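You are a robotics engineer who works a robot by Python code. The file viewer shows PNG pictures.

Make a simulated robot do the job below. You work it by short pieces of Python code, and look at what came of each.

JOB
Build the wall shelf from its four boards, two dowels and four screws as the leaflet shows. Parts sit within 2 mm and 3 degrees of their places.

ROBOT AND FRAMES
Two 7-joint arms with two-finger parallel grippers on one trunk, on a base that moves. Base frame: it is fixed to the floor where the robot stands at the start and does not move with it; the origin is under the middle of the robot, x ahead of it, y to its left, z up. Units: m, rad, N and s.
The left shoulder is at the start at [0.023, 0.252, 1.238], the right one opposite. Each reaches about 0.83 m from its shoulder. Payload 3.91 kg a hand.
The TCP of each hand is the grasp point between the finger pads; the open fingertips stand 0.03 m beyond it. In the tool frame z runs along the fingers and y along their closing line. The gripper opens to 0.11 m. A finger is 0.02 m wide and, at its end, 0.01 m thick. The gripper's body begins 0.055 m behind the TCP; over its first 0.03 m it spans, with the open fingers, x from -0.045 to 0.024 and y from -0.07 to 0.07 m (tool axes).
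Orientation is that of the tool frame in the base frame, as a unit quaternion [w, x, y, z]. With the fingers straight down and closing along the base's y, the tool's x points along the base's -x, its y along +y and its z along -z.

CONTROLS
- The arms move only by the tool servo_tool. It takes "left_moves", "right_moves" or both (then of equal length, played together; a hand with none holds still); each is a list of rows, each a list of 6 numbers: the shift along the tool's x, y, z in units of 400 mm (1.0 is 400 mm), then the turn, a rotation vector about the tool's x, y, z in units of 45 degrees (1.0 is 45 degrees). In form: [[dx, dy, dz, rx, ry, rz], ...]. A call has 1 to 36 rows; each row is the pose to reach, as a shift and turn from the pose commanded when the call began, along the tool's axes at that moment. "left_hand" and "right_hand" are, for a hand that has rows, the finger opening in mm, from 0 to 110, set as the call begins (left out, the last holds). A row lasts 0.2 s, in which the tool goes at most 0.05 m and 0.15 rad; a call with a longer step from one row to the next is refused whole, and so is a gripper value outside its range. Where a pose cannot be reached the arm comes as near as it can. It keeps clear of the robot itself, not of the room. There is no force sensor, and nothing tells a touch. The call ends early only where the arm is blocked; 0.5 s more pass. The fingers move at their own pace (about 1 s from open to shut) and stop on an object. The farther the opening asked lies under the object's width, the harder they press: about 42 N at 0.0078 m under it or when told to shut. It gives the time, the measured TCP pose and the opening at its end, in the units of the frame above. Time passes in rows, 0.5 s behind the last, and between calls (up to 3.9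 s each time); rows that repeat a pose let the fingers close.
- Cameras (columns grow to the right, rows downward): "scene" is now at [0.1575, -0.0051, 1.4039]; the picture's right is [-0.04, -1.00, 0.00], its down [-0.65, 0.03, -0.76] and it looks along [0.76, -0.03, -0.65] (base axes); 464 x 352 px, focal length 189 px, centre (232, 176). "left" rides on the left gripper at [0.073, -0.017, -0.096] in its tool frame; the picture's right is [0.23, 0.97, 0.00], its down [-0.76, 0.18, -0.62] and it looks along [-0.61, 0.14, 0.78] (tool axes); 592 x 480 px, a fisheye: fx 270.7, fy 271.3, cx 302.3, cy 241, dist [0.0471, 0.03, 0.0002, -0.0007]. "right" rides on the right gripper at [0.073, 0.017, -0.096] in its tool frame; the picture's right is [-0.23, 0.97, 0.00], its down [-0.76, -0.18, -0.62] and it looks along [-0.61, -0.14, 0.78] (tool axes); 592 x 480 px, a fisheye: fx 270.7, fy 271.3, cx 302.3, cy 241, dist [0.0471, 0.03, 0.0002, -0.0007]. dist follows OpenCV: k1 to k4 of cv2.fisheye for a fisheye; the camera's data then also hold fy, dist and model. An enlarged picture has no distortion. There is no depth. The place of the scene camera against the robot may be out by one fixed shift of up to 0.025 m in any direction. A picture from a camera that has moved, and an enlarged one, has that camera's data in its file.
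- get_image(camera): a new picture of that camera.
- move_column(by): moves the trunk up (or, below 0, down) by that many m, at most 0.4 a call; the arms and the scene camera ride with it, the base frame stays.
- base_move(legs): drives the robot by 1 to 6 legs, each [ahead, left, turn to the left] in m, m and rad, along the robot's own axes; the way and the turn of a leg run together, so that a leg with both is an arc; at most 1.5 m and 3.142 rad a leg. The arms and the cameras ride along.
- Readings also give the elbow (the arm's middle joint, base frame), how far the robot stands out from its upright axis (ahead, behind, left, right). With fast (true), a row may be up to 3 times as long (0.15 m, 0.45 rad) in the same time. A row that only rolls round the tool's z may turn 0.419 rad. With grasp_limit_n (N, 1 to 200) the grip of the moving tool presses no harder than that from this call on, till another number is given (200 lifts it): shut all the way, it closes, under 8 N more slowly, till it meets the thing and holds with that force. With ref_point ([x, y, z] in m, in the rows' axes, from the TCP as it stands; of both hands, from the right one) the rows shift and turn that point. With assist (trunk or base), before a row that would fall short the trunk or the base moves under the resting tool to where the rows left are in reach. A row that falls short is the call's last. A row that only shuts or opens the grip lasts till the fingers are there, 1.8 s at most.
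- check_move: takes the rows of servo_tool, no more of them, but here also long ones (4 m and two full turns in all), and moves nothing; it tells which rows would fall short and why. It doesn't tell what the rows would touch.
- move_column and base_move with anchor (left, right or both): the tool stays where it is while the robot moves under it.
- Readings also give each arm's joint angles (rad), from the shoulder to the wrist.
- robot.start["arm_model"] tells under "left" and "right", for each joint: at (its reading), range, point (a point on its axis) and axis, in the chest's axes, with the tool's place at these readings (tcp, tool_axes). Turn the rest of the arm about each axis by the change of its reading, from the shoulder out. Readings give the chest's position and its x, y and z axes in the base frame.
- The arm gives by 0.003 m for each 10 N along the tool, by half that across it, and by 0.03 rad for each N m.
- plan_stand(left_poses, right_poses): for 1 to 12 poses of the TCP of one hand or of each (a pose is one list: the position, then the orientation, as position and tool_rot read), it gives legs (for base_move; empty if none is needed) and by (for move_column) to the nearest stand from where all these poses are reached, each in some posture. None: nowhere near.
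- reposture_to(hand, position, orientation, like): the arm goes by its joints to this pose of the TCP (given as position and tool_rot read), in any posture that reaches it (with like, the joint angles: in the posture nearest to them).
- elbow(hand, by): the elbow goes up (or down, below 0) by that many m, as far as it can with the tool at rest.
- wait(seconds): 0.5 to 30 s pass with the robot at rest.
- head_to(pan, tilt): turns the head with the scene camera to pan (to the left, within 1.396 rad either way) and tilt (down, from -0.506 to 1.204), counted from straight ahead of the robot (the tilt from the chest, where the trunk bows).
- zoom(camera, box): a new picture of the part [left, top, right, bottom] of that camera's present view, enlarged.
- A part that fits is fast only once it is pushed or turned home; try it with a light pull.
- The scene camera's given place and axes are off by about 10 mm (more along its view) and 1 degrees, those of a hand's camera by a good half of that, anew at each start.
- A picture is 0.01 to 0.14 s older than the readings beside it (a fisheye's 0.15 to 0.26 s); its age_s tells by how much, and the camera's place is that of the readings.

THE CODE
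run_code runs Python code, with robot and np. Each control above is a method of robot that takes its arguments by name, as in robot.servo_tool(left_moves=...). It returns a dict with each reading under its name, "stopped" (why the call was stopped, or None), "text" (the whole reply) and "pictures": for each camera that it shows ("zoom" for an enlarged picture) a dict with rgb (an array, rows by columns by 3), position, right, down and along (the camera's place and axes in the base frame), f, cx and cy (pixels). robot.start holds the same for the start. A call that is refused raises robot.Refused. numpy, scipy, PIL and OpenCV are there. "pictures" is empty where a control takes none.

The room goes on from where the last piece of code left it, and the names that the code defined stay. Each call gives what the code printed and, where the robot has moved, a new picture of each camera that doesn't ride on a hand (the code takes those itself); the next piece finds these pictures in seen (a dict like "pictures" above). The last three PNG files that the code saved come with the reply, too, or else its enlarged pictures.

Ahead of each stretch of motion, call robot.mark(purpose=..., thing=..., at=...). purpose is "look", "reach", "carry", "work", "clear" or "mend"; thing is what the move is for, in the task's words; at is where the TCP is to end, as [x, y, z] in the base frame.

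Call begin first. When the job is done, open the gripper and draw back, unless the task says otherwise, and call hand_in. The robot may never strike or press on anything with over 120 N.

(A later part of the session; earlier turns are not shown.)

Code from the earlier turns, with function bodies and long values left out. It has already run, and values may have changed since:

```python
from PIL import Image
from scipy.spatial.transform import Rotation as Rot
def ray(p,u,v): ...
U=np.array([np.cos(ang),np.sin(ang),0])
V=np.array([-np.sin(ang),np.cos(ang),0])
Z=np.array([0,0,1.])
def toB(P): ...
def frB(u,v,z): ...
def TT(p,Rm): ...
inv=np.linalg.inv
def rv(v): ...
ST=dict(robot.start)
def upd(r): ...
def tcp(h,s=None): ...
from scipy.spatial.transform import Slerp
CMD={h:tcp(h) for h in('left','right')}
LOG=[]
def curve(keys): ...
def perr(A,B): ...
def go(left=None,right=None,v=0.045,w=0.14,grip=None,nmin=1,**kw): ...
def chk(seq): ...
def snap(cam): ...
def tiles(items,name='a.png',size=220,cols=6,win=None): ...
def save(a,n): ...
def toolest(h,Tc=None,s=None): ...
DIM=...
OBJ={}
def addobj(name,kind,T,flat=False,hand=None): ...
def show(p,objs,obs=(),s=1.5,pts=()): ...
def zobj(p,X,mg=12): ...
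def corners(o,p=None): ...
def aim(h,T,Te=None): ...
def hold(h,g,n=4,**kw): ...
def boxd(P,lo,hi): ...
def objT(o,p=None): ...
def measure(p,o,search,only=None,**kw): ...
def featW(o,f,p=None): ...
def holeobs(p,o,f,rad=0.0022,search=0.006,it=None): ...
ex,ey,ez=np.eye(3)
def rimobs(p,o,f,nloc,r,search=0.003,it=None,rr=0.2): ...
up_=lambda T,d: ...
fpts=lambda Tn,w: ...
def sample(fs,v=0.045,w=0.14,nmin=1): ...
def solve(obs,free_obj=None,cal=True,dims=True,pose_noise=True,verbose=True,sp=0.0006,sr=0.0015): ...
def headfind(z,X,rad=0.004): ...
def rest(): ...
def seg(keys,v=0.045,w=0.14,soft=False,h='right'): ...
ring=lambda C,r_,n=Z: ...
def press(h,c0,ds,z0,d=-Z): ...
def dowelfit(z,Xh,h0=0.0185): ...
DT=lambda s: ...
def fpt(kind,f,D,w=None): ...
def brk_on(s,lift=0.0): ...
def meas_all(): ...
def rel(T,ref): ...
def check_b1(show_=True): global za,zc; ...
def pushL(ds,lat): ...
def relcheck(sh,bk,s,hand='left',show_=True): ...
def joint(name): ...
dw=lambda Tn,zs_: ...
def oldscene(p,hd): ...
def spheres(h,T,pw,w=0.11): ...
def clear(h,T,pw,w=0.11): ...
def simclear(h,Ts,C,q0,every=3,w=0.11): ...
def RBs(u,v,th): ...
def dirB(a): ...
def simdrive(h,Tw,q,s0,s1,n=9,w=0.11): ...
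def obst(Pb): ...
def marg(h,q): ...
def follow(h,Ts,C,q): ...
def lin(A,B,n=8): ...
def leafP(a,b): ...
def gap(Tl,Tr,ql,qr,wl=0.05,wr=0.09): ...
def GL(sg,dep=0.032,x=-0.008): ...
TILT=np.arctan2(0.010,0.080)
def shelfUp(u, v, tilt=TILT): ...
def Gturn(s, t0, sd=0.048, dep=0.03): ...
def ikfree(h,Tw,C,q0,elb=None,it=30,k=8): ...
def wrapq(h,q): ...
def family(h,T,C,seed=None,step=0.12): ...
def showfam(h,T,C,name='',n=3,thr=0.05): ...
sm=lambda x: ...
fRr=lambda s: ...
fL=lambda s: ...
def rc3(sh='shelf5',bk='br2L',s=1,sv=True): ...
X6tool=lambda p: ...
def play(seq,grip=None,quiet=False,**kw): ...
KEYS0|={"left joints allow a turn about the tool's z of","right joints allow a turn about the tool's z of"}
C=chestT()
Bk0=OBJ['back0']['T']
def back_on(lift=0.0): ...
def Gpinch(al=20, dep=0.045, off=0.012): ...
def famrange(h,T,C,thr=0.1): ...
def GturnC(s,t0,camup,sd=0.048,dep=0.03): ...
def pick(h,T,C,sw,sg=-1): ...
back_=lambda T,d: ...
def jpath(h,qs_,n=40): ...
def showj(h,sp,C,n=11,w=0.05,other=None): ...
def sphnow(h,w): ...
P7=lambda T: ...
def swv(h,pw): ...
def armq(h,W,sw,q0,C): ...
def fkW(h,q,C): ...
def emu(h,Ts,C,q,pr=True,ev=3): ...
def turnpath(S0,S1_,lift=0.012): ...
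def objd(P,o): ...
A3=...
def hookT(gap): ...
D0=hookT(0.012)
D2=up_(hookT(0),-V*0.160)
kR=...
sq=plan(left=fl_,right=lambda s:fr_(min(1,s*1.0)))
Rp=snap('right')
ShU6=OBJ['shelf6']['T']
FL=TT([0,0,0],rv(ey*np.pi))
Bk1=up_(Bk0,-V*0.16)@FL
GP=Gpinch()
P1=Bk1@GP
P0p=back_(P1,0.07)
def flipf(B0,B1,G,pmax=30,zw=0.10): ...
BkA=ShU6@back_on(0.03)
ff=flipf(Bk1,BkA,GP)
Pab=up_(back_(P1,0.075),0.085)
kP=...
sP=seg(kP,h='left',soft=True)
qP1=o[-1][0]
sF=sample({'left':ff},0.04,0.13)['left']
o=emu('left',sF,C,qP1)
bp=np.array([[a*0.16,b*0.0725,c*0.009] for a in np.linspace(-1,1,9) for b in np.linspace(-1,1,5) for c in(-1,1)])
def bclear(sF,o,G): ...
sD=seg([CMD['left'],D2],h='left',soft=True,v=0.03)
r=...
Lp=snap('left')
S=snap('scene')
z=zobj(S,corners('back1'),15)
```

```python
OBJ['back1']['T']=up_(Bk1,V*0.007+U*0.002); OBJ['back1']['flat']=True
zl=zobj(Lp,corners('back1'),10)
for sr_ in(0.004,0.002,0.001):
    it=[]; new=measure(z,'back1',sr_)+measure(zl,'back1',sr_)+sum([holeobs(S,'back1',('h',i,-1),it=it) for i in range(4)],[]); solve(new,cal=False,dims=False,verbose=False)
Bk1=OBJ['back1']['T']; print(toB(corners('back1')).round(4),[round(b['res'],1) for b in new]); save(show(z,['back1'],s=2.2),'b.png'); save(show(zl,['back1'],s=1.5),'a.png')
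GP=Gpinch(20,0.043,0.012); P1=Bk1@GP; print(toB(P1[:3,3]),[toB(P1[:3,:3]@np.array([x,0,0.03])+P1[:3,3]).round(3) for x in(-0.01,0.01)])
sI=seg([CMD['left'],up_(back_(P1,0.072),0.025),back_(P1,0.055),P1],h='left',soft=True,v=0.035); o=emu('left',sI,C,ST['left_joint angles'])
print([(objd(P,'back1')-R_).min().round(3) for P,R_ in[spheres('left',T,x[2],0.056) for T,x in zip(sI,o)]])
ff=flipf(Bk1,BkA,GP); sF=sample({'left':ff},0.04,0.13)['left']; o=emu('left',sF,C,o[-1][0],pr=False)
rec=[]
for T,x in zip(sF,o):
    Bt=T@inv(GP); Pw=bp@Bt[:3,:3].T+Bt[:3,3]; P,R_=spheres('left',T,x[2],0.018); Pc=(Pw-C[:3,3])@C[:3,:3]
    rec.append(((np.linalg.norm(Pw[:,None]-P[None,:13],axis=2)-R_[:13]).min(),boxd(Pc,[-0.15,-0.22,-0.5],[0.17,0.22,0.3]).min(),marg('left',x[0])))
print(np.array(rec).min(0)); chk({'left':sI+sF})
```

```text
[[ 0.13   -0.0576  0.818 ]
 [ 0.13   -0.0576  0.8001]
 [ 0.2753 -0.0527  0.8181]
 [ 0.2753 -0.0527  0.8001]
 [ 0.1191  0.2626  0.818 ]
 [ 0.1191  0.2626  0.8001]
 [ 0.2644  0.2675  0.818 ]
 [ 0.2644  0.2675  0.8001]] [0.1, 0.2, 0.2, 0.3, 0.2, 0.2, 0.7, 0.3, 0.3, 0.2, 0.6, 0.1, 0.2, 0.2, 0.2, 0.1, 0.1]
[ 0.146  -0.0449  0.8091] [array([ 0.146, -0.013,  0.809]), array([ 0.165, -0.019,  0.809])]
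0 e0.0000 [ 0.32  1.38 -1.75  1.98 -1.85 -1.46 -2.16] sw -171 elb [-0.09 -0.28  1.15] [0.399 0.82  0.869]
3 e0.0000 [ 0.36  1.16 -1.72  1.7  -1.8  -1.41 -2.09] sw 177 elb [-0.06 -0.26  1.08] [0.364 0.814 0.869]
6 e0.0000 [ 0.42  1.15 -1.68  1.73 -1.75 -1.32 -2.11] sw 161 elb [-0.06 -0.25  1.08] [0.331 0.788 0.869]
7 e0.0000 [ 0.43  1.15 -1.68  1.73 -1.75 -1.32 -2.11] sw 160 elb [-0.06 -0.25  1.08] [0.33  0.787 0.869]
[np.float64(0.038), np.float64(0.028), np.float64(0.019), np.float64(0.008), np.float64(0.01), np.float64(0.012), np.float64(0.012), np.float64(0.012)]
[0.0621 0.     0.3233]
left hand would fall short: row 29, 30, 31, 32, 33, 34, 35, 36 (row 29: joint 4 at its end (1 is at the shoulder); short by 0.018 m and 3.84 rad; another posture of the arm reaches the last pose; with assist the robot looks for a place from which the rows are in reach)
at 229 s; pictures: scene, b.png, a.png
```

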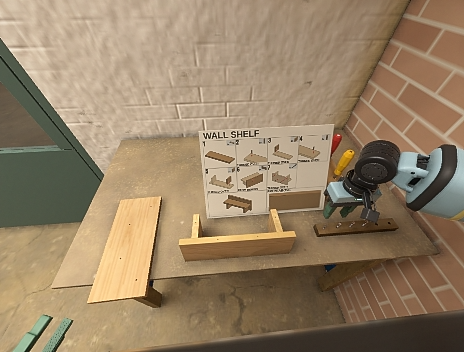

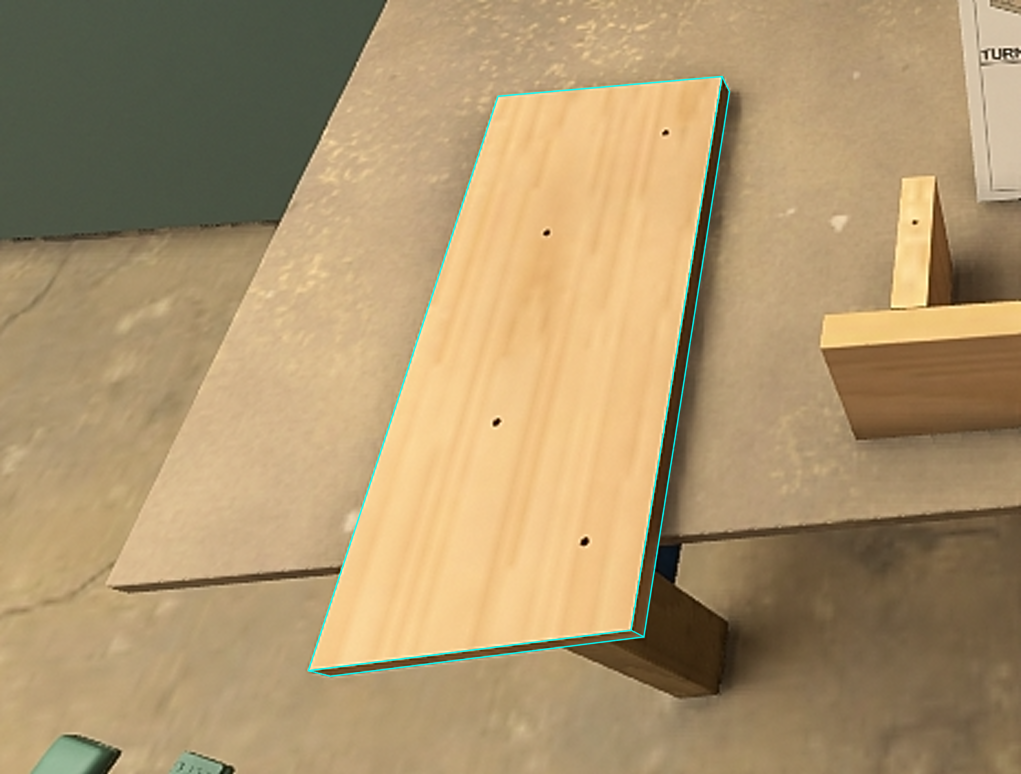

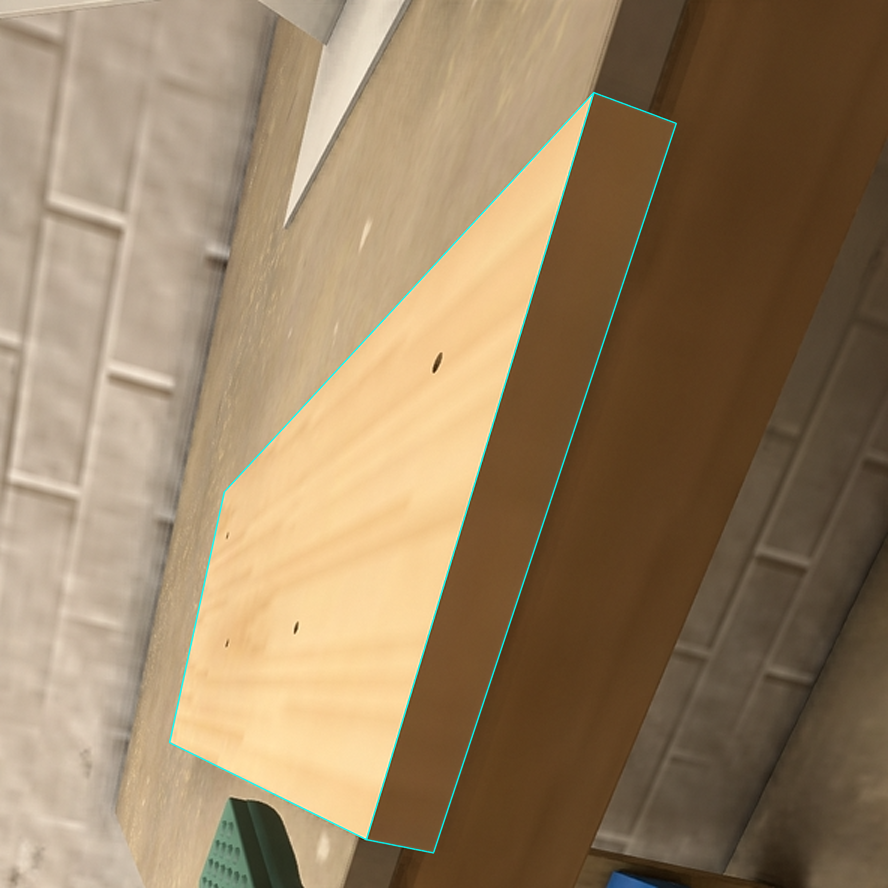

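```python
def rows(T0,Ts):
    out=[]; prev=np.zeros(3)
    for T in Ts:
        D=inv(T0)@T; r_=Rot.from_matrix(D[:3,:3]).as_rotvec(); a=np.linalg.norm(r_)
        if a>1e-6: r_=min([r_,r_*(a-2*np.pi)/a],key=lambda x:np.linalg.norm(x-prev))
        prev=r_; out.append([float(x) for x in np.r_[D[:3,3]/0.4,r_/(np.pi/4)]])
    return out
def play(seq,grip=None,quiet=False,**kw):
    n=len(next(iter(seq.values()))); i=0; r=None
    while i<n:
        j=min(n,i+36); a={h+'_moves':rows(CMD[h],seq[h][i:j]) for h in seq}
        if grip and i==0:
            for h,g in grip.items(): a[h+'_hand']=g
        r=upd(robot.servo_tool(**a,**kw))
        extra=[l for l in r['text'].split('\n') if l.split(':')[0] not in KEYS0]
        if extra: print('TEXT:',extra)
        if r['stopped'] or any('short' in l for l in extra):
            print('STOPPED',r['stopped']); r['stopped']=r['stopped'] or 'short'
            for h in seq: CMD[h]=tcp(h)
            return r
        for h in seq: CMD[h]=seq[h][j-1].copy()
        i=j
    LOG.append(({k:v for k,v in r.items() if k not in('pictures','text')},{h:CMD[h].copy() for h in CMD}))
    if not quiet:
        for h in seq: print(h,'B',toB(tcp(h)[:3,3]),'err',perr(tcp(h),CMD[h]).round(1),'w',ST[h+'_width'],'elb',toB(ST[h+'_elbow']).round(3),'q',ST[h+'_joint angles'])
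    return r
def flipf(B0,B1,G,pmax=30):
    x0=B0[:3,0]; y0=np.arctan2(x0@V,x0@U); R0=np.stack([U,V,Z],1)
    def Rn(yaw,p,ro): return R0@rv(ez*yaw)@rv(-ey*p)@rv(ex*ro)
    ro0=np.pi; ro1=-TILT; E0=inv(Rn(y0,0,ro0))@B0[:3,:3]; E1=inv(Rn(0,0,ro1))@B1[:3,:3]; sl=Slerp([0,1],Rot.from_matrix([E0,E1]))
    W=lambda T:T[:3,3]-T[:3,2]*0.19; W0,W1=W(B0@G),W(B1@G); dW=W1-W0
    def f(s):
        s=float(np.clip(s,0,1)); a=sm((s-0.10)/0.72); b=sm((s-0.08)/0.84)
        R_=Rn(y0*(1-b),np.radians(pmax)*np.sin(np.pi*s)**1.3,ro0+(ro1-ro0)*a)@sl(s).as_matrix()@G[:3,:3]
        w=W0+U*(dW@U)*sm((s-0.3)/0.7)+V*(dW@V)*sm((s-0.05)/0.6)+Z*dW[2]*(1-(1-s)**3)
        return TT(w+R_[:,2]*0.19,R_)
    return f
BkA=ShU6@back_on(0.035); ff=flipf(Bk1,BkA,GP,28); sF=sample({'left':ff},0.045,0.143)['left']; print(len(sF)); oI=emu('left',sI,C,ST['left_joint angles'],pr=False); o=emu('left',sF,C,oI[-1][0],ev=5)
rec=[]
for T,x in zip(sF,o):
    Bt=T@inv(GP); Pw=bp@Bt[:3,:3].T+Bt[:3,3]; P,R_=spheres('left',T,x[2],0.018); Pc=(Pw-C[:3,3])@C[:3,:3]
    rec.append(((np.linalg.norm(Pw[:,None]-P[None,:13],axis=2)-R_[:13]).min(),boxd(Pc,[-0.15,-0.22,-0.5],[0.17,0.22,0.3]).min(),marg('left',x[0])))
print(np.array(rec).min(0)); bclear(sF,o,GP); chk({'left':sI+sF})
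```

```text
37
0 e0.0000 [ 0.43  1.18 -1.68  1.79 -1.76 -1.33 -2.13] sw 160 elb [-0.06 -0.25  1.09] [0.329 0.787 0.869]
5 e0.0000 [ 0.56  1.34 -1.63  2.02 -2.04 -1.43 -1.78] sw 142 elb [-0.08 -0.25  1.14] [0.318 0.741 0.869]
10 e0.0000 [ 0.67  1.35 -1.6   2.05 -2.17 -1.53 -1.07] sw 129 elb [-0.08 -0.24  1.15] [0.336 0.726 0.869]
15 e0.0000 [ 0.77  1.32 -1.59  2.04 -2.14 -1.57 -0.36] sw 120 elb [-0.08 -0.23  1.15] [0.351 0.73  0.869]
20 e0.0000 [ 0.86  1.27 -1.61  2.03 -2.05 -1.46  0.32] sw 113 elb [-0.07 -0.21  1.14] [0.311 0.719 0.869]
25 e0.0000 [ 0.96  1.21 -1.67  2.04 -2.02 -1.21  0.95] sw 109 elb [-0.07 -0.19  1.13] [0.238 0.651 0.869]
30 e0.0000 [ 1.09  1.14 -1.81  2.08 -2.13 -0.86  1.51] sw 107 elb [-0.06 -0.16  1.13] [0.193 0.573 0.817]
35 e0.0000 [ 1.15  1.05 -1.88  2.1  -2.19 -0.47  1.53] sw 104 elb [-0.04 -0.14  1.12] [0.178 0.537 0.765]
36 e0.0000 [ 1.15  1.05 -1.88  2.1  -2.18 -0.46  1.53] sw 104 elb [-0.04 -0.14  1.12] [0.178 0.537 0.765]
[0.1177 0.0627 0.4088]
0 tcp [ 0.15 -0.04  0.83] zmin 0.817 zmax 0.84 Vmin -0.06 leaf 0.164 asm 0.098 right 0.499 | hand table 0.014 asm 0.211 lever 0.001
2 tcp [ 0.15 -0.04  0.9 ] zmin 0.892 zmax 0.98 Vmin -0.05 leaf 0.149 asm 0.090 right 0.463 | hand table 0.076 asm 0.203 lever 0.002
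4 tcp [ 0.17 -0.03  0.96] zmin 0.940 zmax 1.08 Vmin -0.06 leaf 0.131 asm 0.126 right 0.432 | hand table 0.085 asm 0.189 lever -0.022
6 tcp [ 0.17 -0.02  0.99] zmin 0.973 zmax 1.16 Vmin -0.08 leaf 0.161 asm 0.184 right 0.429 | hand table 0.104 asm 0.191 lever -0.046
8 tcp [ 0.18 -0.02  1.02] zmin 0.998 zmax 1.22 Vmin -0.09 leaf 0.192 asm 0.218 right 0.436 | hand table 0.126 asm 0.197 lever -0.066
10 tcp [ 0.18 -0.02  1.04] zmin 1.019 zmax 1.27 Vmin -0.09 leaf 0.188 asm 0.227 right 0.449 | hand table 0.121 asm 0.196 lever -0.083
12 tcp [ 0.18 -0.01  1.06] zmin 1.035 zmax 1.30 Vmin -0.09 leaf 0.184 asm 0.233 right 0.468 | hand table 0.114 asm 0.199 lever -0.094
14 tcp [0.18 0.   1.07] zmin 1.046 zmax 1.32 Vmin -0.07 leaf 0.184 asm 0.238 right 0.456 | hand table 0.109 asm 0.205 lever -0.099
16 tcp [0.18 0.01 1.07] zmin 1.054 zmax 1.33 Vmin -0.04 leaf 0.183 asm 0.239 right 0.432 | hand table 0.105 asm 0.210 lever -0.099
18 tcp [0.18 0.03 1.08] zmin 1.055 zmax 1.33 Vmin -0.00 leaf 0.175 asm 0.236 right 0.407 | hand table 0.102 asm 0.200 lever -0.094
20 tcp [0.19 0.04 1.07] zmin 1.053 zmax 1.32 Vmin 0.03 leaf 0.167 asm 0.229 right 0.378 | hand table 0.100 asm 0.189 lever -0.083
22 tcp [0.21 0.06 1.07] zmin 1.048 zmax 1.30 Vmin 0.04 leaf 0.164 asm 0.213 right 0.344 | hand table 0.099 asm 0.177 lever -0.068
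24 tcp [0.23 0.07 1.06] zmin 1.040 zmax 1.27 Vmin 0.05 leaf 0.165 asm 0.192 right 0.304 | hand table 0.100 asm 0.163 lever -0.049
26 tcp [0.26 0.07 1.05] zmin 1.029 zmax 1.23 Vmin 0.05 leaf 0.141 asm 0.168 right 0.255 | hand table 0.101 asm 0.133 lever -0.027
28 tcp [0.29 0.06 1.03] zmin 1.015 zmax 1.18 Vmin 0.04 leaf 0.099 asm 0.140 right 0.200 | hand table 0.103 asm 0.103 lever -0.004
30 tcp [0.32 0.05 1.01] zmin 0.996 zmax 1.12 Vmin 0.03 leaf 0.095 asm 0.110 right 0.147 | hand table 0.105 asm 0.077 lever 0.019
32 tcp [0.37 0.02 0.98] zmin 0.952 zmax 1.04 Vmin 0.00 leaf 0.099 asm 0.065 right 0.069 | hand table 0.091 asm 0.051 lever 0.026
34 tcp [0.38 0.02 0.95] zmin 0.927 zmax 0.97 Vmin 0.00 leaf 0.088 asm 0.039 right 0.068 | hand table 0.076 asm 0.027 lever 0.019
36 tcp [0.38 0.02 0.95] zmin 0.924 zmax 0.96 Vmin 0.00 leaf 0.085 asm 0.035 right 0.074 | hand table 0.074 asm 0.023 lever 0.017
every row is in reach
at 229 s; pictures: scene
```

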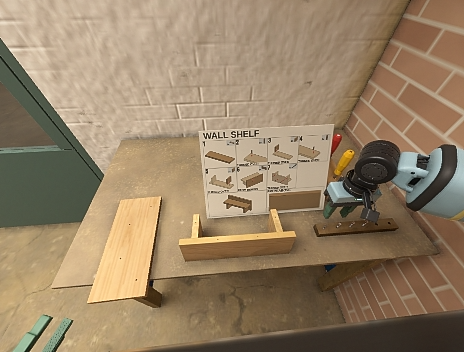

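```python
P1c=aim('left',P1,toolest('left'))
sI=seg([CMD['left'],up_(back_(P1c,0.072),0.025),back_(P1c,0.055),P1c],h='left',soft=True,v=0.035)
robot.mark(purpose='reach',thing='back board (pinch its end)',at=[float(x) for x in P1[:3,3]])
r=play({'left':sI},grip={'left':46}); rest(); print(rel(toolest('left'),P1))
Lp=snap('left'); save(show(Lp,['back1'],s=1.6),'a.png')
if not r['stopped'] and np.abs(rel(toolest('left'),P1)[:3]).max()<2.5:
    r=hold('left',0,1); rest(); Lp=snap('left'); S=snap('scene'); z=zobj(S,corners('back1'),15); save(show(z,['back1'],s=2.2),'b.png')
```

```text
left B [ 0.1488 -0.0451  0.8098] err [ 1.7 -1.7 -0.1 -0.6 -2.6 -1.3] w 0.0467 elb [-0.057 -0.248  1.083] q [0.443, 1.148, -1.714, 1.73, -1.752, -1.34, -2.101]
[ 1.63 -0.79  0.17  0.21  0.16 -0.31]
left B [ 0.1461 -0.0457  0.8095] err [-1.  -1.1 -0.4 -2.8 -0.2 -2.6] w 0.0179 elb [-0.057 -0.248  1.083] q [0.443, 1.147, -1.714, 1.728, -1.752, -1.339, -2.103]
at 233 s; pictures: scene, a.png, b.png
```

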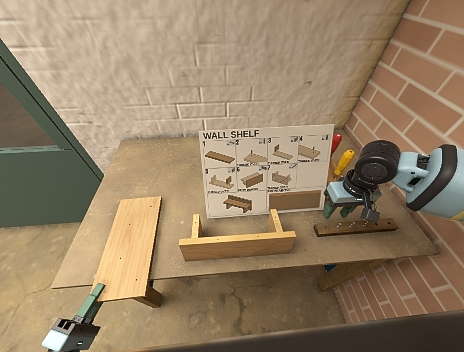

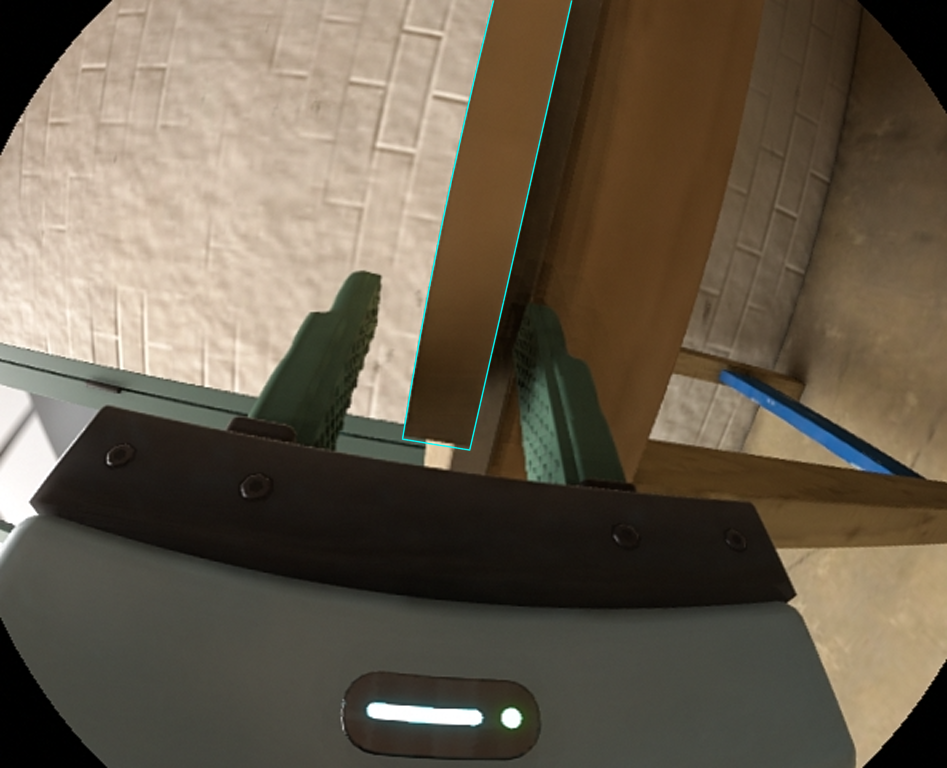

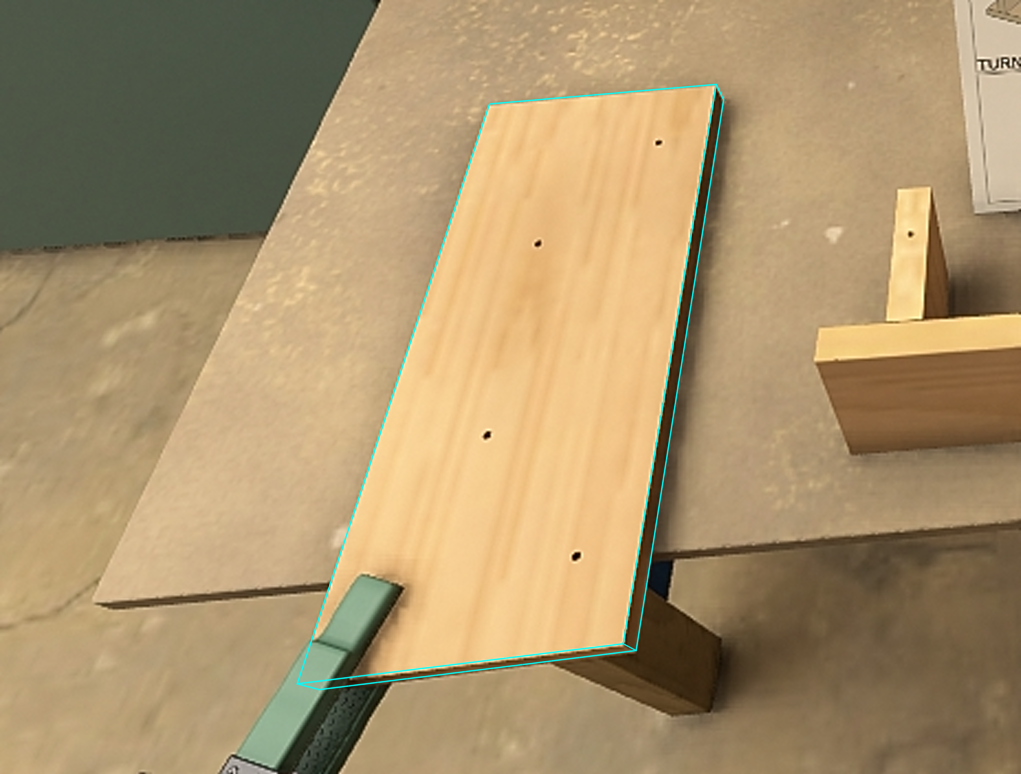

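```python
Gc=inv(Bk1)@CMD['left']; addobj('backL','back',inv(toolest('left'))@Bk1,hand='left'); GB0=OBJ['backL']['T'].copy()
ff=flipf(Bk1,BkA,Gc,28); s1=0.05
robot.mark(purpose='carry',thing='back board',at=[float(x) for x in ff(1)[:3,3]])
r=play(sample({'left':lambda s:ff(s*s1)},0.02,0.08)); rest()
Lp=snap('left'); S=snap('scene'); z=zobj(S,corners('backL',S),15); zl=zobj(Lp,corners('backL',Lp)[:4],10)
save(show(z,['backL'],s=2.2),'b.png'); save(show(Lp,['backL'],s=1.6),'a.png')
for sr_ in(0.008,0.003,0.0015):
    new=measure(z,'backL',sr_)+measure(zl,'backL',min(sr_,0.002))+sum([holeobs(S,'backL',('h',i,-1),search=0.012) for i in range(4)],[]); solve(new,cal=False,dims=False,verbose=False)
print(rel(OBJ['backL']['T'],GB0),rel(toolest('left'),CMD['left']),[round(b['res'],1) for b in new],ST['left_width'])
```

```text
left B [ 0.1466 -0.0434  0.8395] err [ 0.5  1.   0.8 -5.2 -2.5 -3.9] w 0.0178 elb [-0.065 -0.248  1.098] q [0.483, 1.203, -1.751, 1.813, -1.759, -1.365, -2.14]
[ 0.01  0.23  0.32 -0.1  -0.11 -0.06] [-0.49 -0.37 -0.02 -0.2   0.15 -0.23] [0.1, 0.3, 0.1, 0.0, 0.4, 0.1, 0.2, 0.2, 0.1, 0.2, 0.2, 0.1] 0.0178
at 235 s; pictures: scene, b.png, a.png
```

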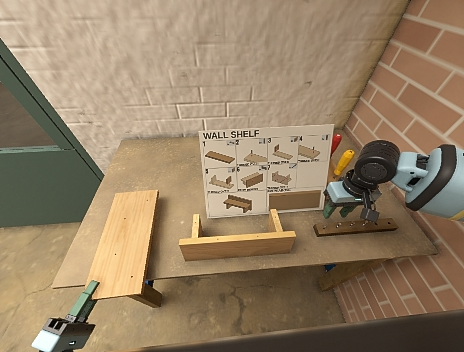

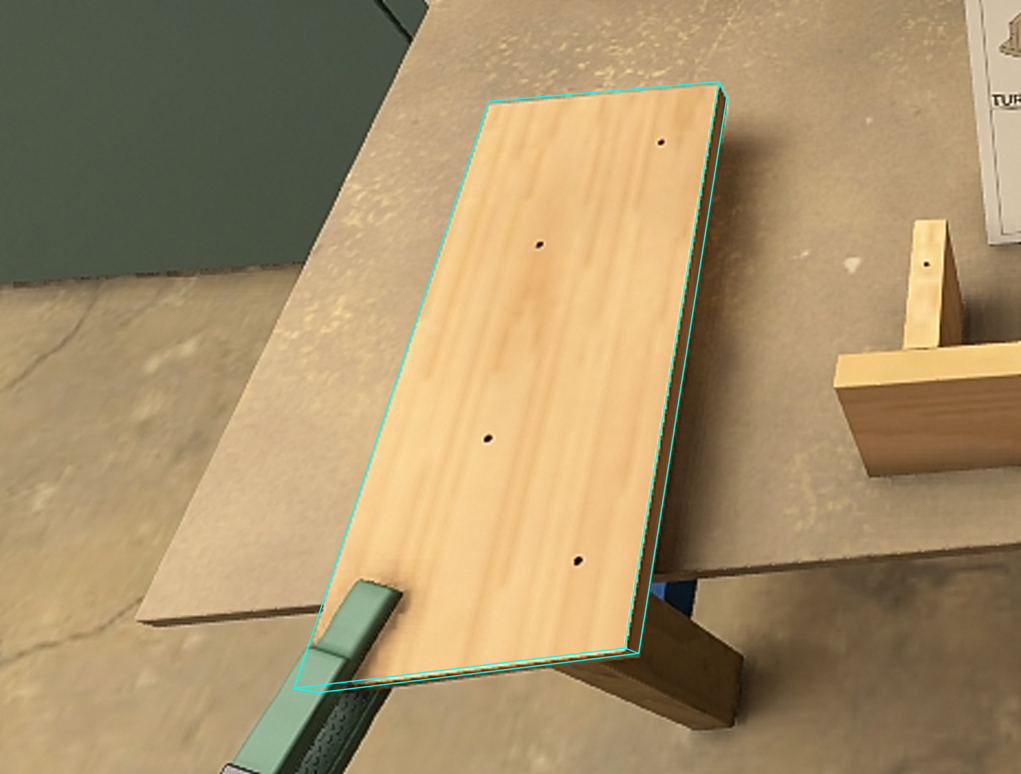

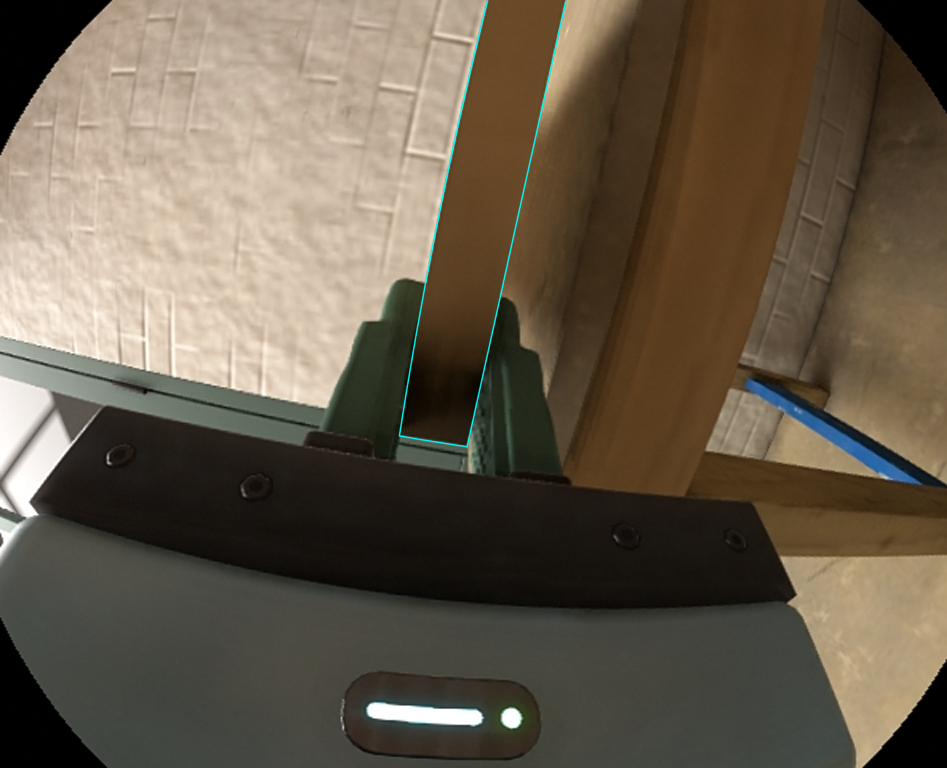

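```python
DIM['Ts']=np.float64(0.0177); DIM['Tk']=np.float64(0.0177)
PIL=[('x',sx*DIM[k],DIM['Ws']/2,zz) for sx,k,zz in((-1,'ha',-(DIM['hb']-DIM['hd'])),(-1,'hc',0.0),(1,'hc',0.0),(1,'ha',-(DIM['hb']-DIM['hd'])))]
OBJ['shelf6']['T']=shelfUp(0.53,0.047)
S=snap('scene'); Rp=snap('right'); zS=zobj(S,np.vstack([corners('shelf6'),corners('brA'),corners('brB')]),8); zR=zobj(Rp,np.vstack([corners('shelf6')[4:],corners('brB')]),8)
it=[]; HO=sum([holeobs(p,'shelf6',f,rad=0.0015,search=0.005,it=it) for p in(S,Rp) for f in PIL],[])
def restS(T,D,Ob):
    c=[(T[:3,:3]@np.array(x)+T[:3,3])[2]-D['zt'] for x in([-.16,-D['Ws']/2,-D['Ts']/2],[.16,-D['Ws']/2,-D['Ts']/2],[0,-D['Ws']/2+0.010,-D['Ts']/2-0.08])]; return list(np.array(c)/0.0004)
OBJ['shelf6']['flat']=restS
for sr_ in(0.002,0.001):
    E=measure(zS,'shelf6',sr_)+measure(zR,'shelf6',sr_); solve(HO+E,cal=False,dims=False,verbose=False)
print([(b['cam'],round(b['res'],1)) for b in HO],[round(b['res'],1) for b in E]); ShU6=OBJ['shelf6']['T']; print(rel(ShU6,shelfUp(0.53,0.047)))
for o_,s in(('brA',-1),('brB',1)): OBJ[o_]['T']=ShU6@brk_on(s)
for x in it:
    z_,u,v=x[:3]; r_=ray(z_,u,v); r_=r_[1] if isinstance(r_,tuple) else r_; n_=ShU6[:3,1]; P_=ShU6[:3,3]+n_*DIM['Ws']/2; X=z_['position']+r_*((P_-z_['position'])@n_)/(r_@n_); print(x[3],((inv(ShU6)@np.r_[X,1])[:3]*1000).round(1))
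tiles(it,'a.png',size=220,cols=4); save(show(zS,A3,E,s=2.2),'b.png'); save(show(zR,A3,s=1.5),'c.png'); OBS6=HO+E; S_pre=S; zS_pre=zS
```

```text
[('scene', 0.3), ('scene', 0.4), ('scene', 0.3), ('scene', 0.2), ('right', 0.5)] [0.4, 0.8, 0.4, 1.1, 2.1, 0.3, 0.8, 0.2, 0.5, 0.5, 0.7, 0.3]
[-0.25 -0.09 -0.8   0.09  0.02 -0.03]
0 scene 2.8x3.2  [-118.3   49.9  -59.3]
1 scene 2.9x3.1  [-54.5  49.9  -0.3]
2 scene 2.6x3.3  [55.5 49.9 -0.2]
3 scene 2.6x3.3  [119.4  49.9 -59.2]
4 right 2.1x5.0  [119.4  49.9 -58.8]
at 235 s; pictures: a.png, b.png, c.png
```

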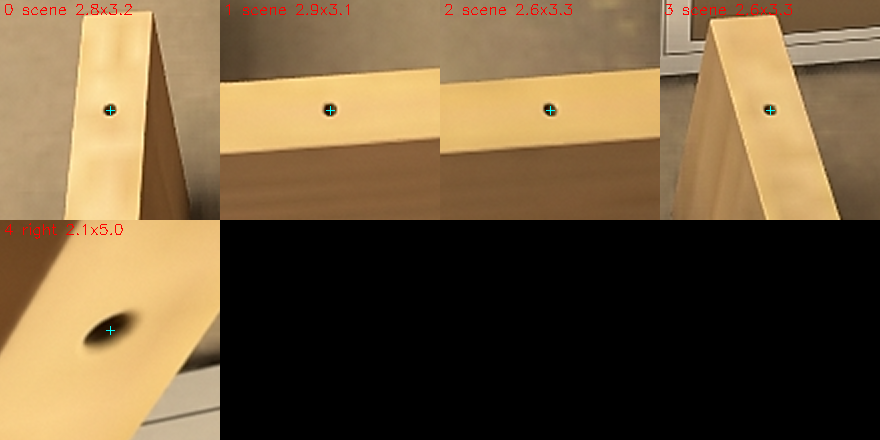

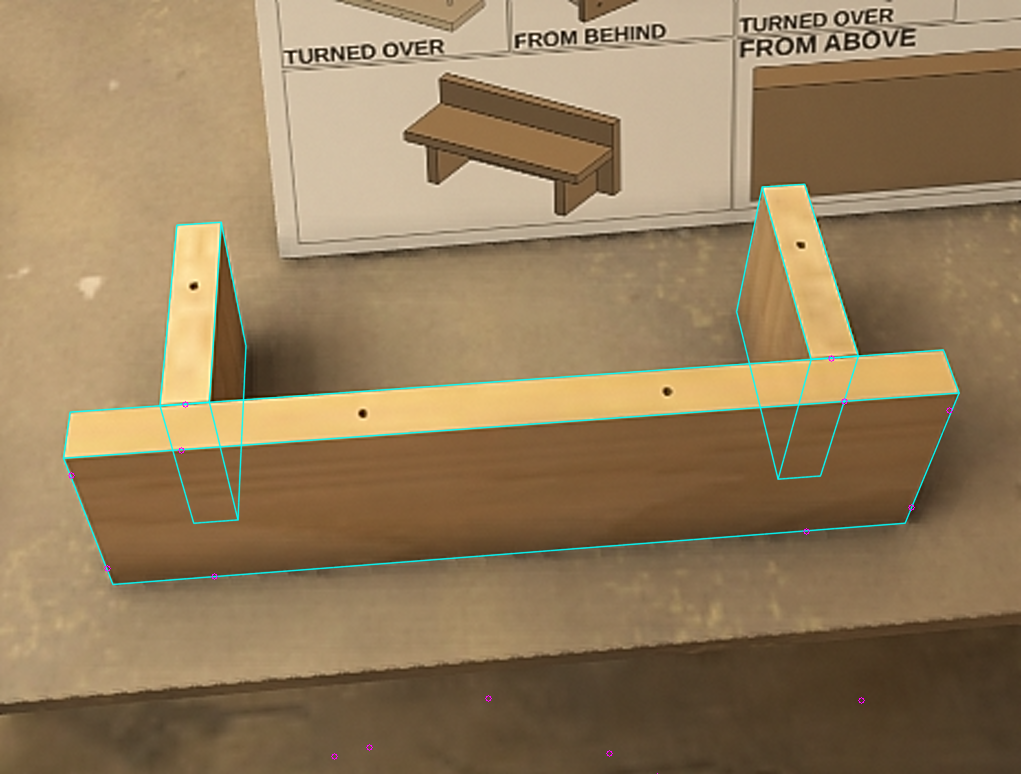

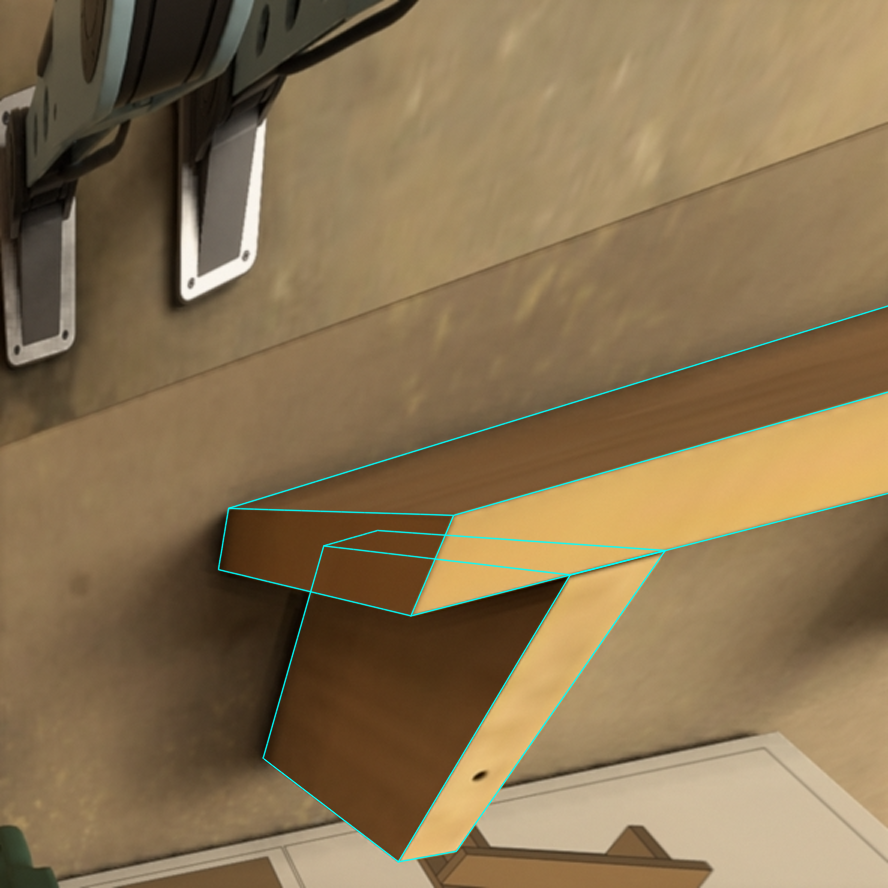

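```python
BkA=ShU6@back_on(0.032); ff=flipf(Bk1,BkA,Gc,28); e0=inv(ff(s1))@CMD['left']; print(rel(CMD['left'],ff(s1)))
sq=sample({'left':lambda s:ff(s1+(1-s1)*s)},0.045,0.148); print(len(sq['left'])); chk(sq)
robot.mark(purpose='carry',thing='back board',at=[float(x) for x in ff(1)[:3,3]])
r=play(sq); rest()
Lp=snap('left'); S=snap('scene'); Rp=snap('right'); z=zobj(S,corners('backL',S),15)
save(show(z,['backL'],s=2.2),'b.png'); save(show(Lp,['backL']+A3,s=1.6),'a.png'); save(show(Rp,['backL']+A3,s=1.6),'c.png')
```

```text
[-0.01 -0.44  0.02  0.   -0.   -0.  ]
35
every row is in reach
left B [0.3824 0.017  0.9453] err [-0.  -0.3  0.5  3.2 -1.8  0.4] w 0.0179 elb [-0.038 -0.129  1.126] q [1.175, 1.042, -1.925, 2.1, -2.154, -0.489, 1.496]
at 243 s; pictures: scene, b.png, a.png, c.png
```

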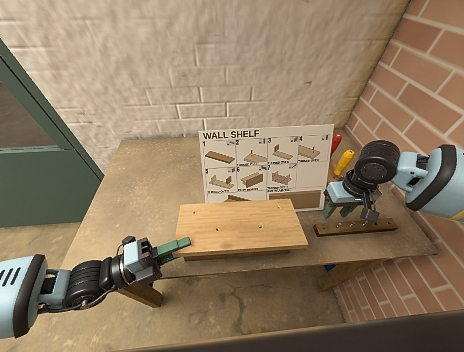

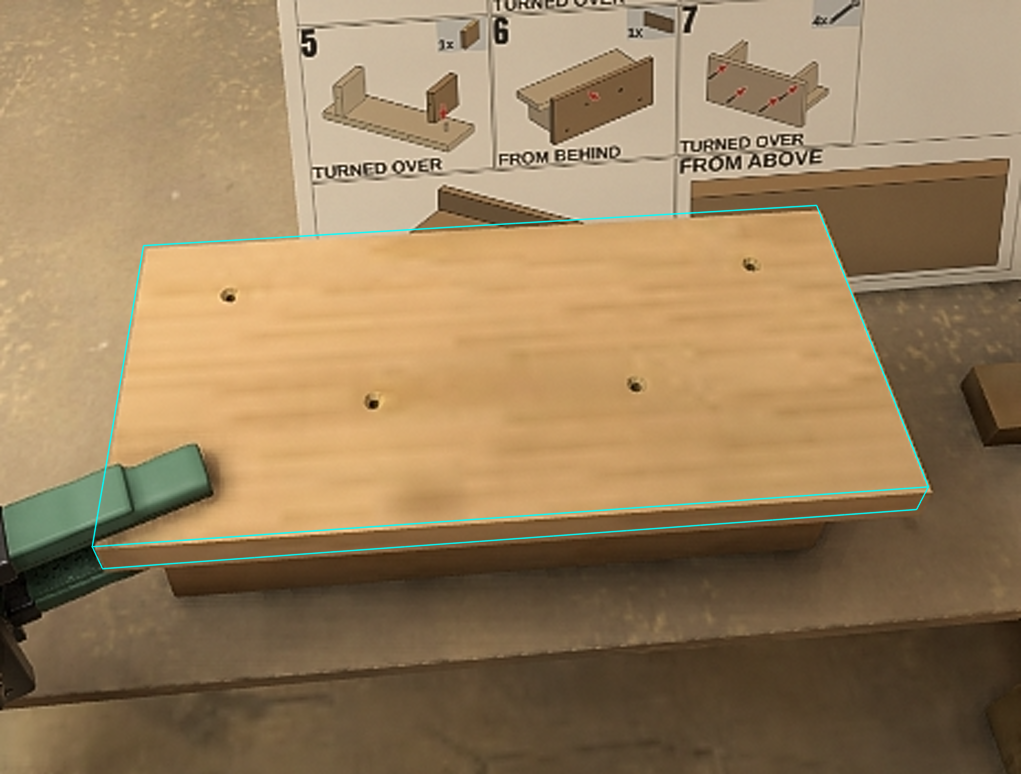

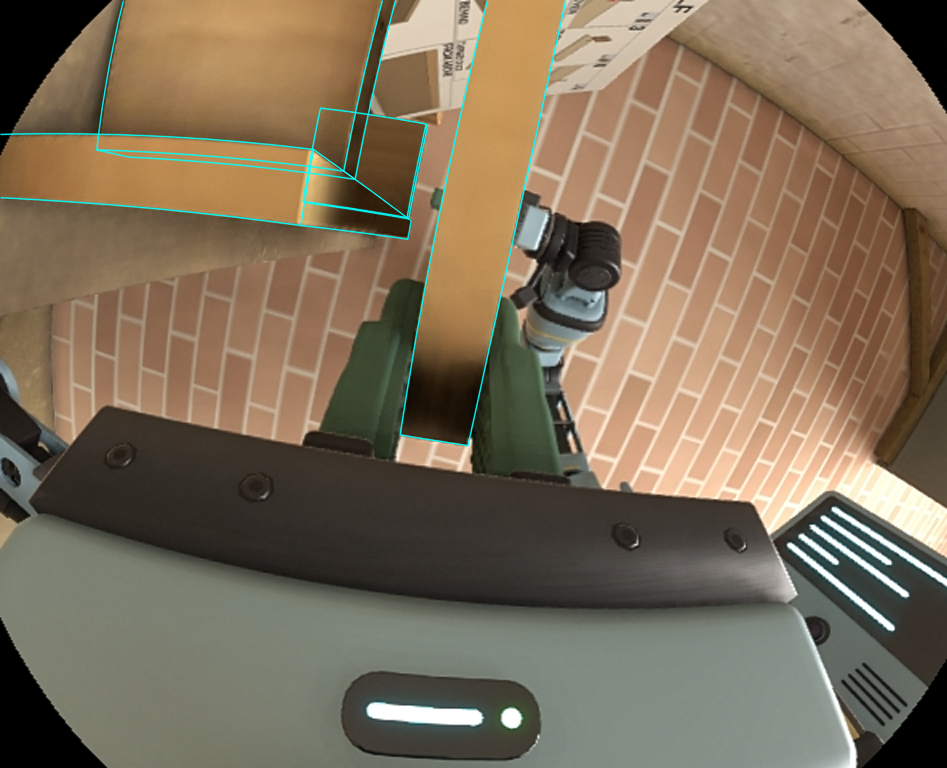

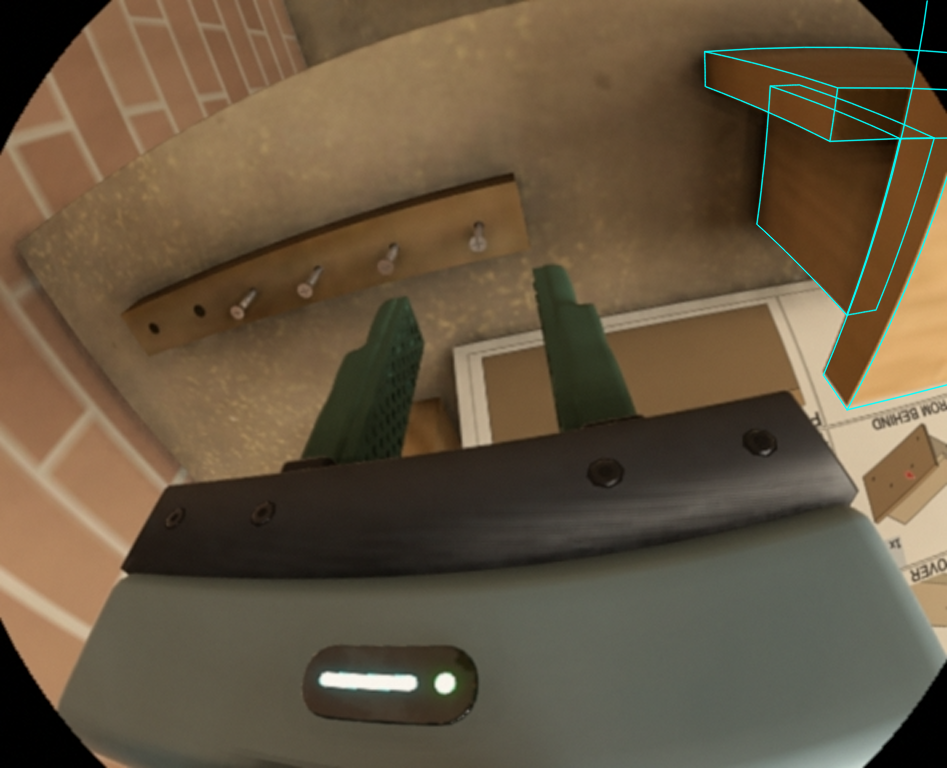

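```python
addobj('back2','back',objT('backL'))
def bkcheck(sv=True,srs=(0.003,0.0015,0.001),holes=(0,1,2,3),useR=True,pre=True):
    Lp=snap('left'); S=snap('scene'); Rp=snap('right'); sh='shelf6'; bk='back2'
    zS=zobj(S,np.vstack([corners(sh),corners(bk)]),6); Ts=OBJ[sh]['T']
    zL=zobj(Lp,[Ts[:3,:3]@np.array(x)+Ts[:3,3] for x in([-.16,-0.0,0.012],[-.16,0.10,0.06],[-.16,0.0,-0.05],[-.16,0.10,-0.05])],5)
    zR=zobj(Rp,np.vstack([corners(sh)[4:],corners(bk)[4:]]),6) if useR else None
    for sr_ in srs:
        it=[]; H=sum([rimobs(S,bk,('h',i,1),(0,0,1),0.0041,search=sr_,it=it,rr=0.15) for i in holes],[])
        mS=measure(zS,bk,sr_)+measure(zS,sh,min(sr_,0.0015),only=lambda f:f[0][3]==1 and f[1][3]==1 and not(f[0][2]==1 and f[1][2]==1))
        mL=measure(zL,bk,sr_,only=lambda f:f[0][1]==-1 and f[1][1]==-1)+measure(zL,sh,min(sr_,0.0015),only=lambda f:f[0][1]==-1 and f[1][1]==-1)
        mR=(measure(zR,bk,sr_,only=lambda f:f[0][1]==1 or f[1][1]==1)+measure(zR,sh,min(sr_,0.0015),only=lambda f:f[0][1]==1 and f[1][1]==1 and not(f[0][2]==1 and f[1][2]==1))) if useR else []
        new=H+mS+mL+mR; solve(new+(OBS6 if pre else []),cal=False,dims=False,verbose=False)
    ref=OBJ[sh]['T']@back_on(); print('back vs seat',rel(OBJ[bk]['T'],ref),'shelf moved',rel(OBJ[sh]['T'],ShU6))
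    print('holes',[((inv(ref)@np.r_[featW(bk,('h',i,-1)),1])[:3]*1000-fpt('back',('h',i,-1),DIM)*1000).round(1) for i in range(4)])
    print([round(b['res'],1) for b in H],[round(b['res'],1) for b in mS],[round(b['res'],1) for b in mL],[round(b['res'],1) for b in mR])
    if sv:
        save(show(zL,[bk,sh],mL,s=1.5),'a.png'); a=show(zS,[bk,sh],mS,s=2); tiles(it,'t.png',size=232,cols=4); t=np.array(Image.open('t.png').convert('RGB')); save(np.vstack([a,np.pad(t,((0,0),(0,max(0,a.shape[1]-t.shape[1])),(0,0)))[:,:a.shape[1]]]),'b.png')
        if useR: save(show(zR,[bk,sh],mR,s=1.5),'c.png')
bkcheck()
```

```text
back vs seat [ 2.14 -2.01 31.5  -0.02  0.05 -0.47] shelf moved [-0.13 -0.09  0.1  -0.01  0.02  0.04]
holes [array([ 2.5, -1. , 31.6]), array([ 2. , -1.6, 31.5]), array([ 2. , -2.5, 31.5]), array([ 2.5, -3. , 31.4])]
[0.5, 3.2, 1.1, 0.7] [0.1, 0.2, 0.5, 0.7, 0.3, 0.2] [0.4, 0.4, 0.1, 0.6, 0.4, 0.4] [0.2, 0.3, 0.0, 0.1, 0.5, 1.6, 0.3]
at 243 s; pictures: t.png, b.png, c.png
```

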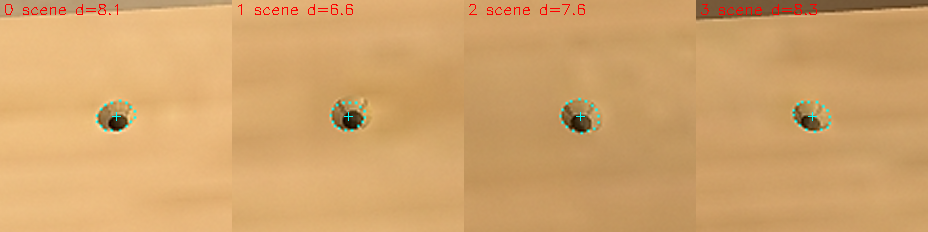

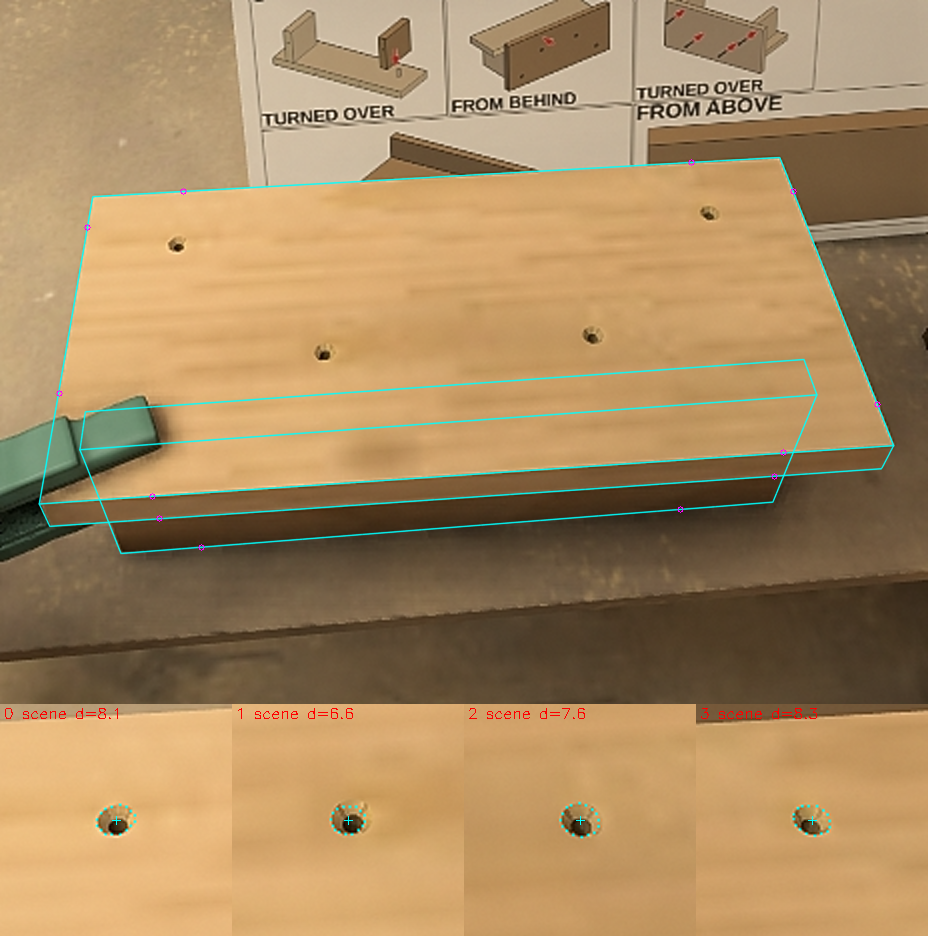

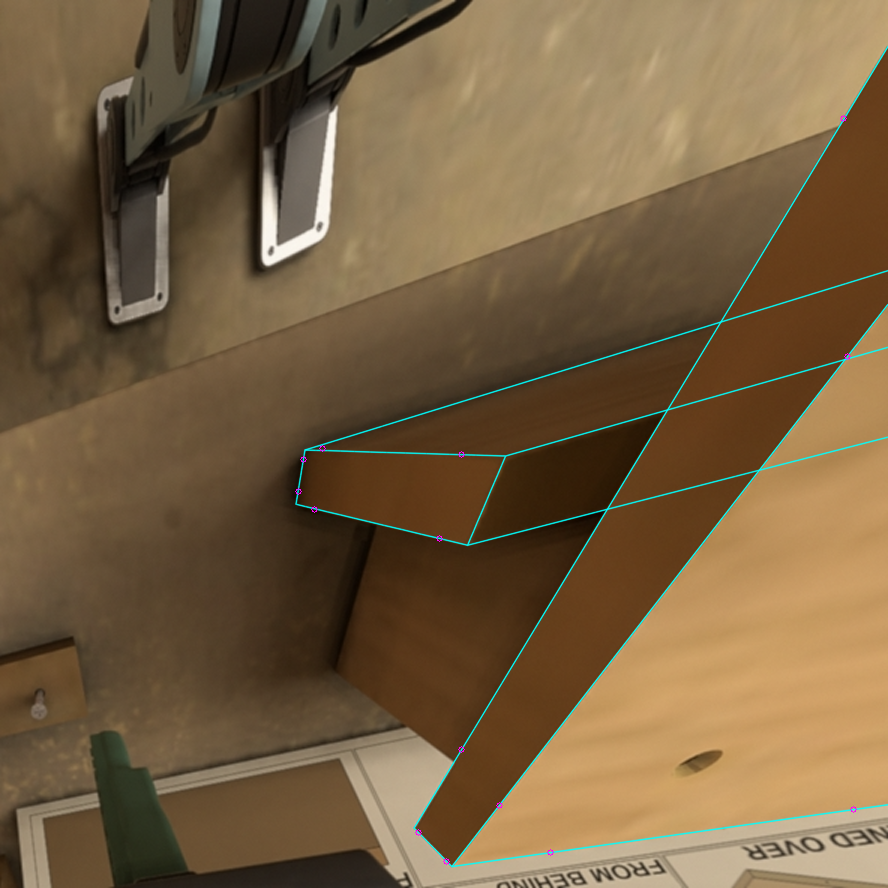

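```python
def bkmove(lift,v=0.015,via=None):
    tgt=OBJ['shelf6']['T']@back_on(lift); D=tgt@inv(OBJ['back2']['T']); Tc=D@CMD['left']; n_=tgt[:3,2]
    r=go(left=([up_(Tc,n_*via)] if via else [])+[Tc],v=v); rest(); OBJ['back2']['T']=tgt; return r
robot.mark(purpose='carry',thing='back board',at=[float(x) for x in (OBJ['shelf6']['T']@back_on()@Gc)[:3,3]])
r=bkmove(0.003,via=0.012); bkcheck()
```

```text
left B [0.3805 0.0151 0.9161] err [ 0.1  0.5 -0.1 -2.9  0.9  0.2] w 0.0179 elb [-0.031 -0.125  1.114] q [1.127, 1.004, -1.944, 2.019, -2.175, -0.548, 1.492]
back vs seat [-0.34  0.49  2.21 -0.35 -0.02  0.06] shelf moved [-0.16  0.    0.04 -0.03  0.03  0.02]
holes [array([-0.4,  0.3,  1.9]), array([-0.3,  0.4,  2.3]), array([-0.3,  0.5,  2.3]), array([-0.4,  0.6,  2. ])]
[0.1, 3.2, 0.7, 0.3] [0.1, 0.1, 0.6, 0.2, 0.1, 1.2] [0.6, 0.6, 0.2, 0.4, 0.2, 0.2] [0.6, 0.2, 0.0, 0.1, 0.1, 0.4, 1.6, 0.4]
at 245 s; pictures: scene, t.png, b.png, c.png
```

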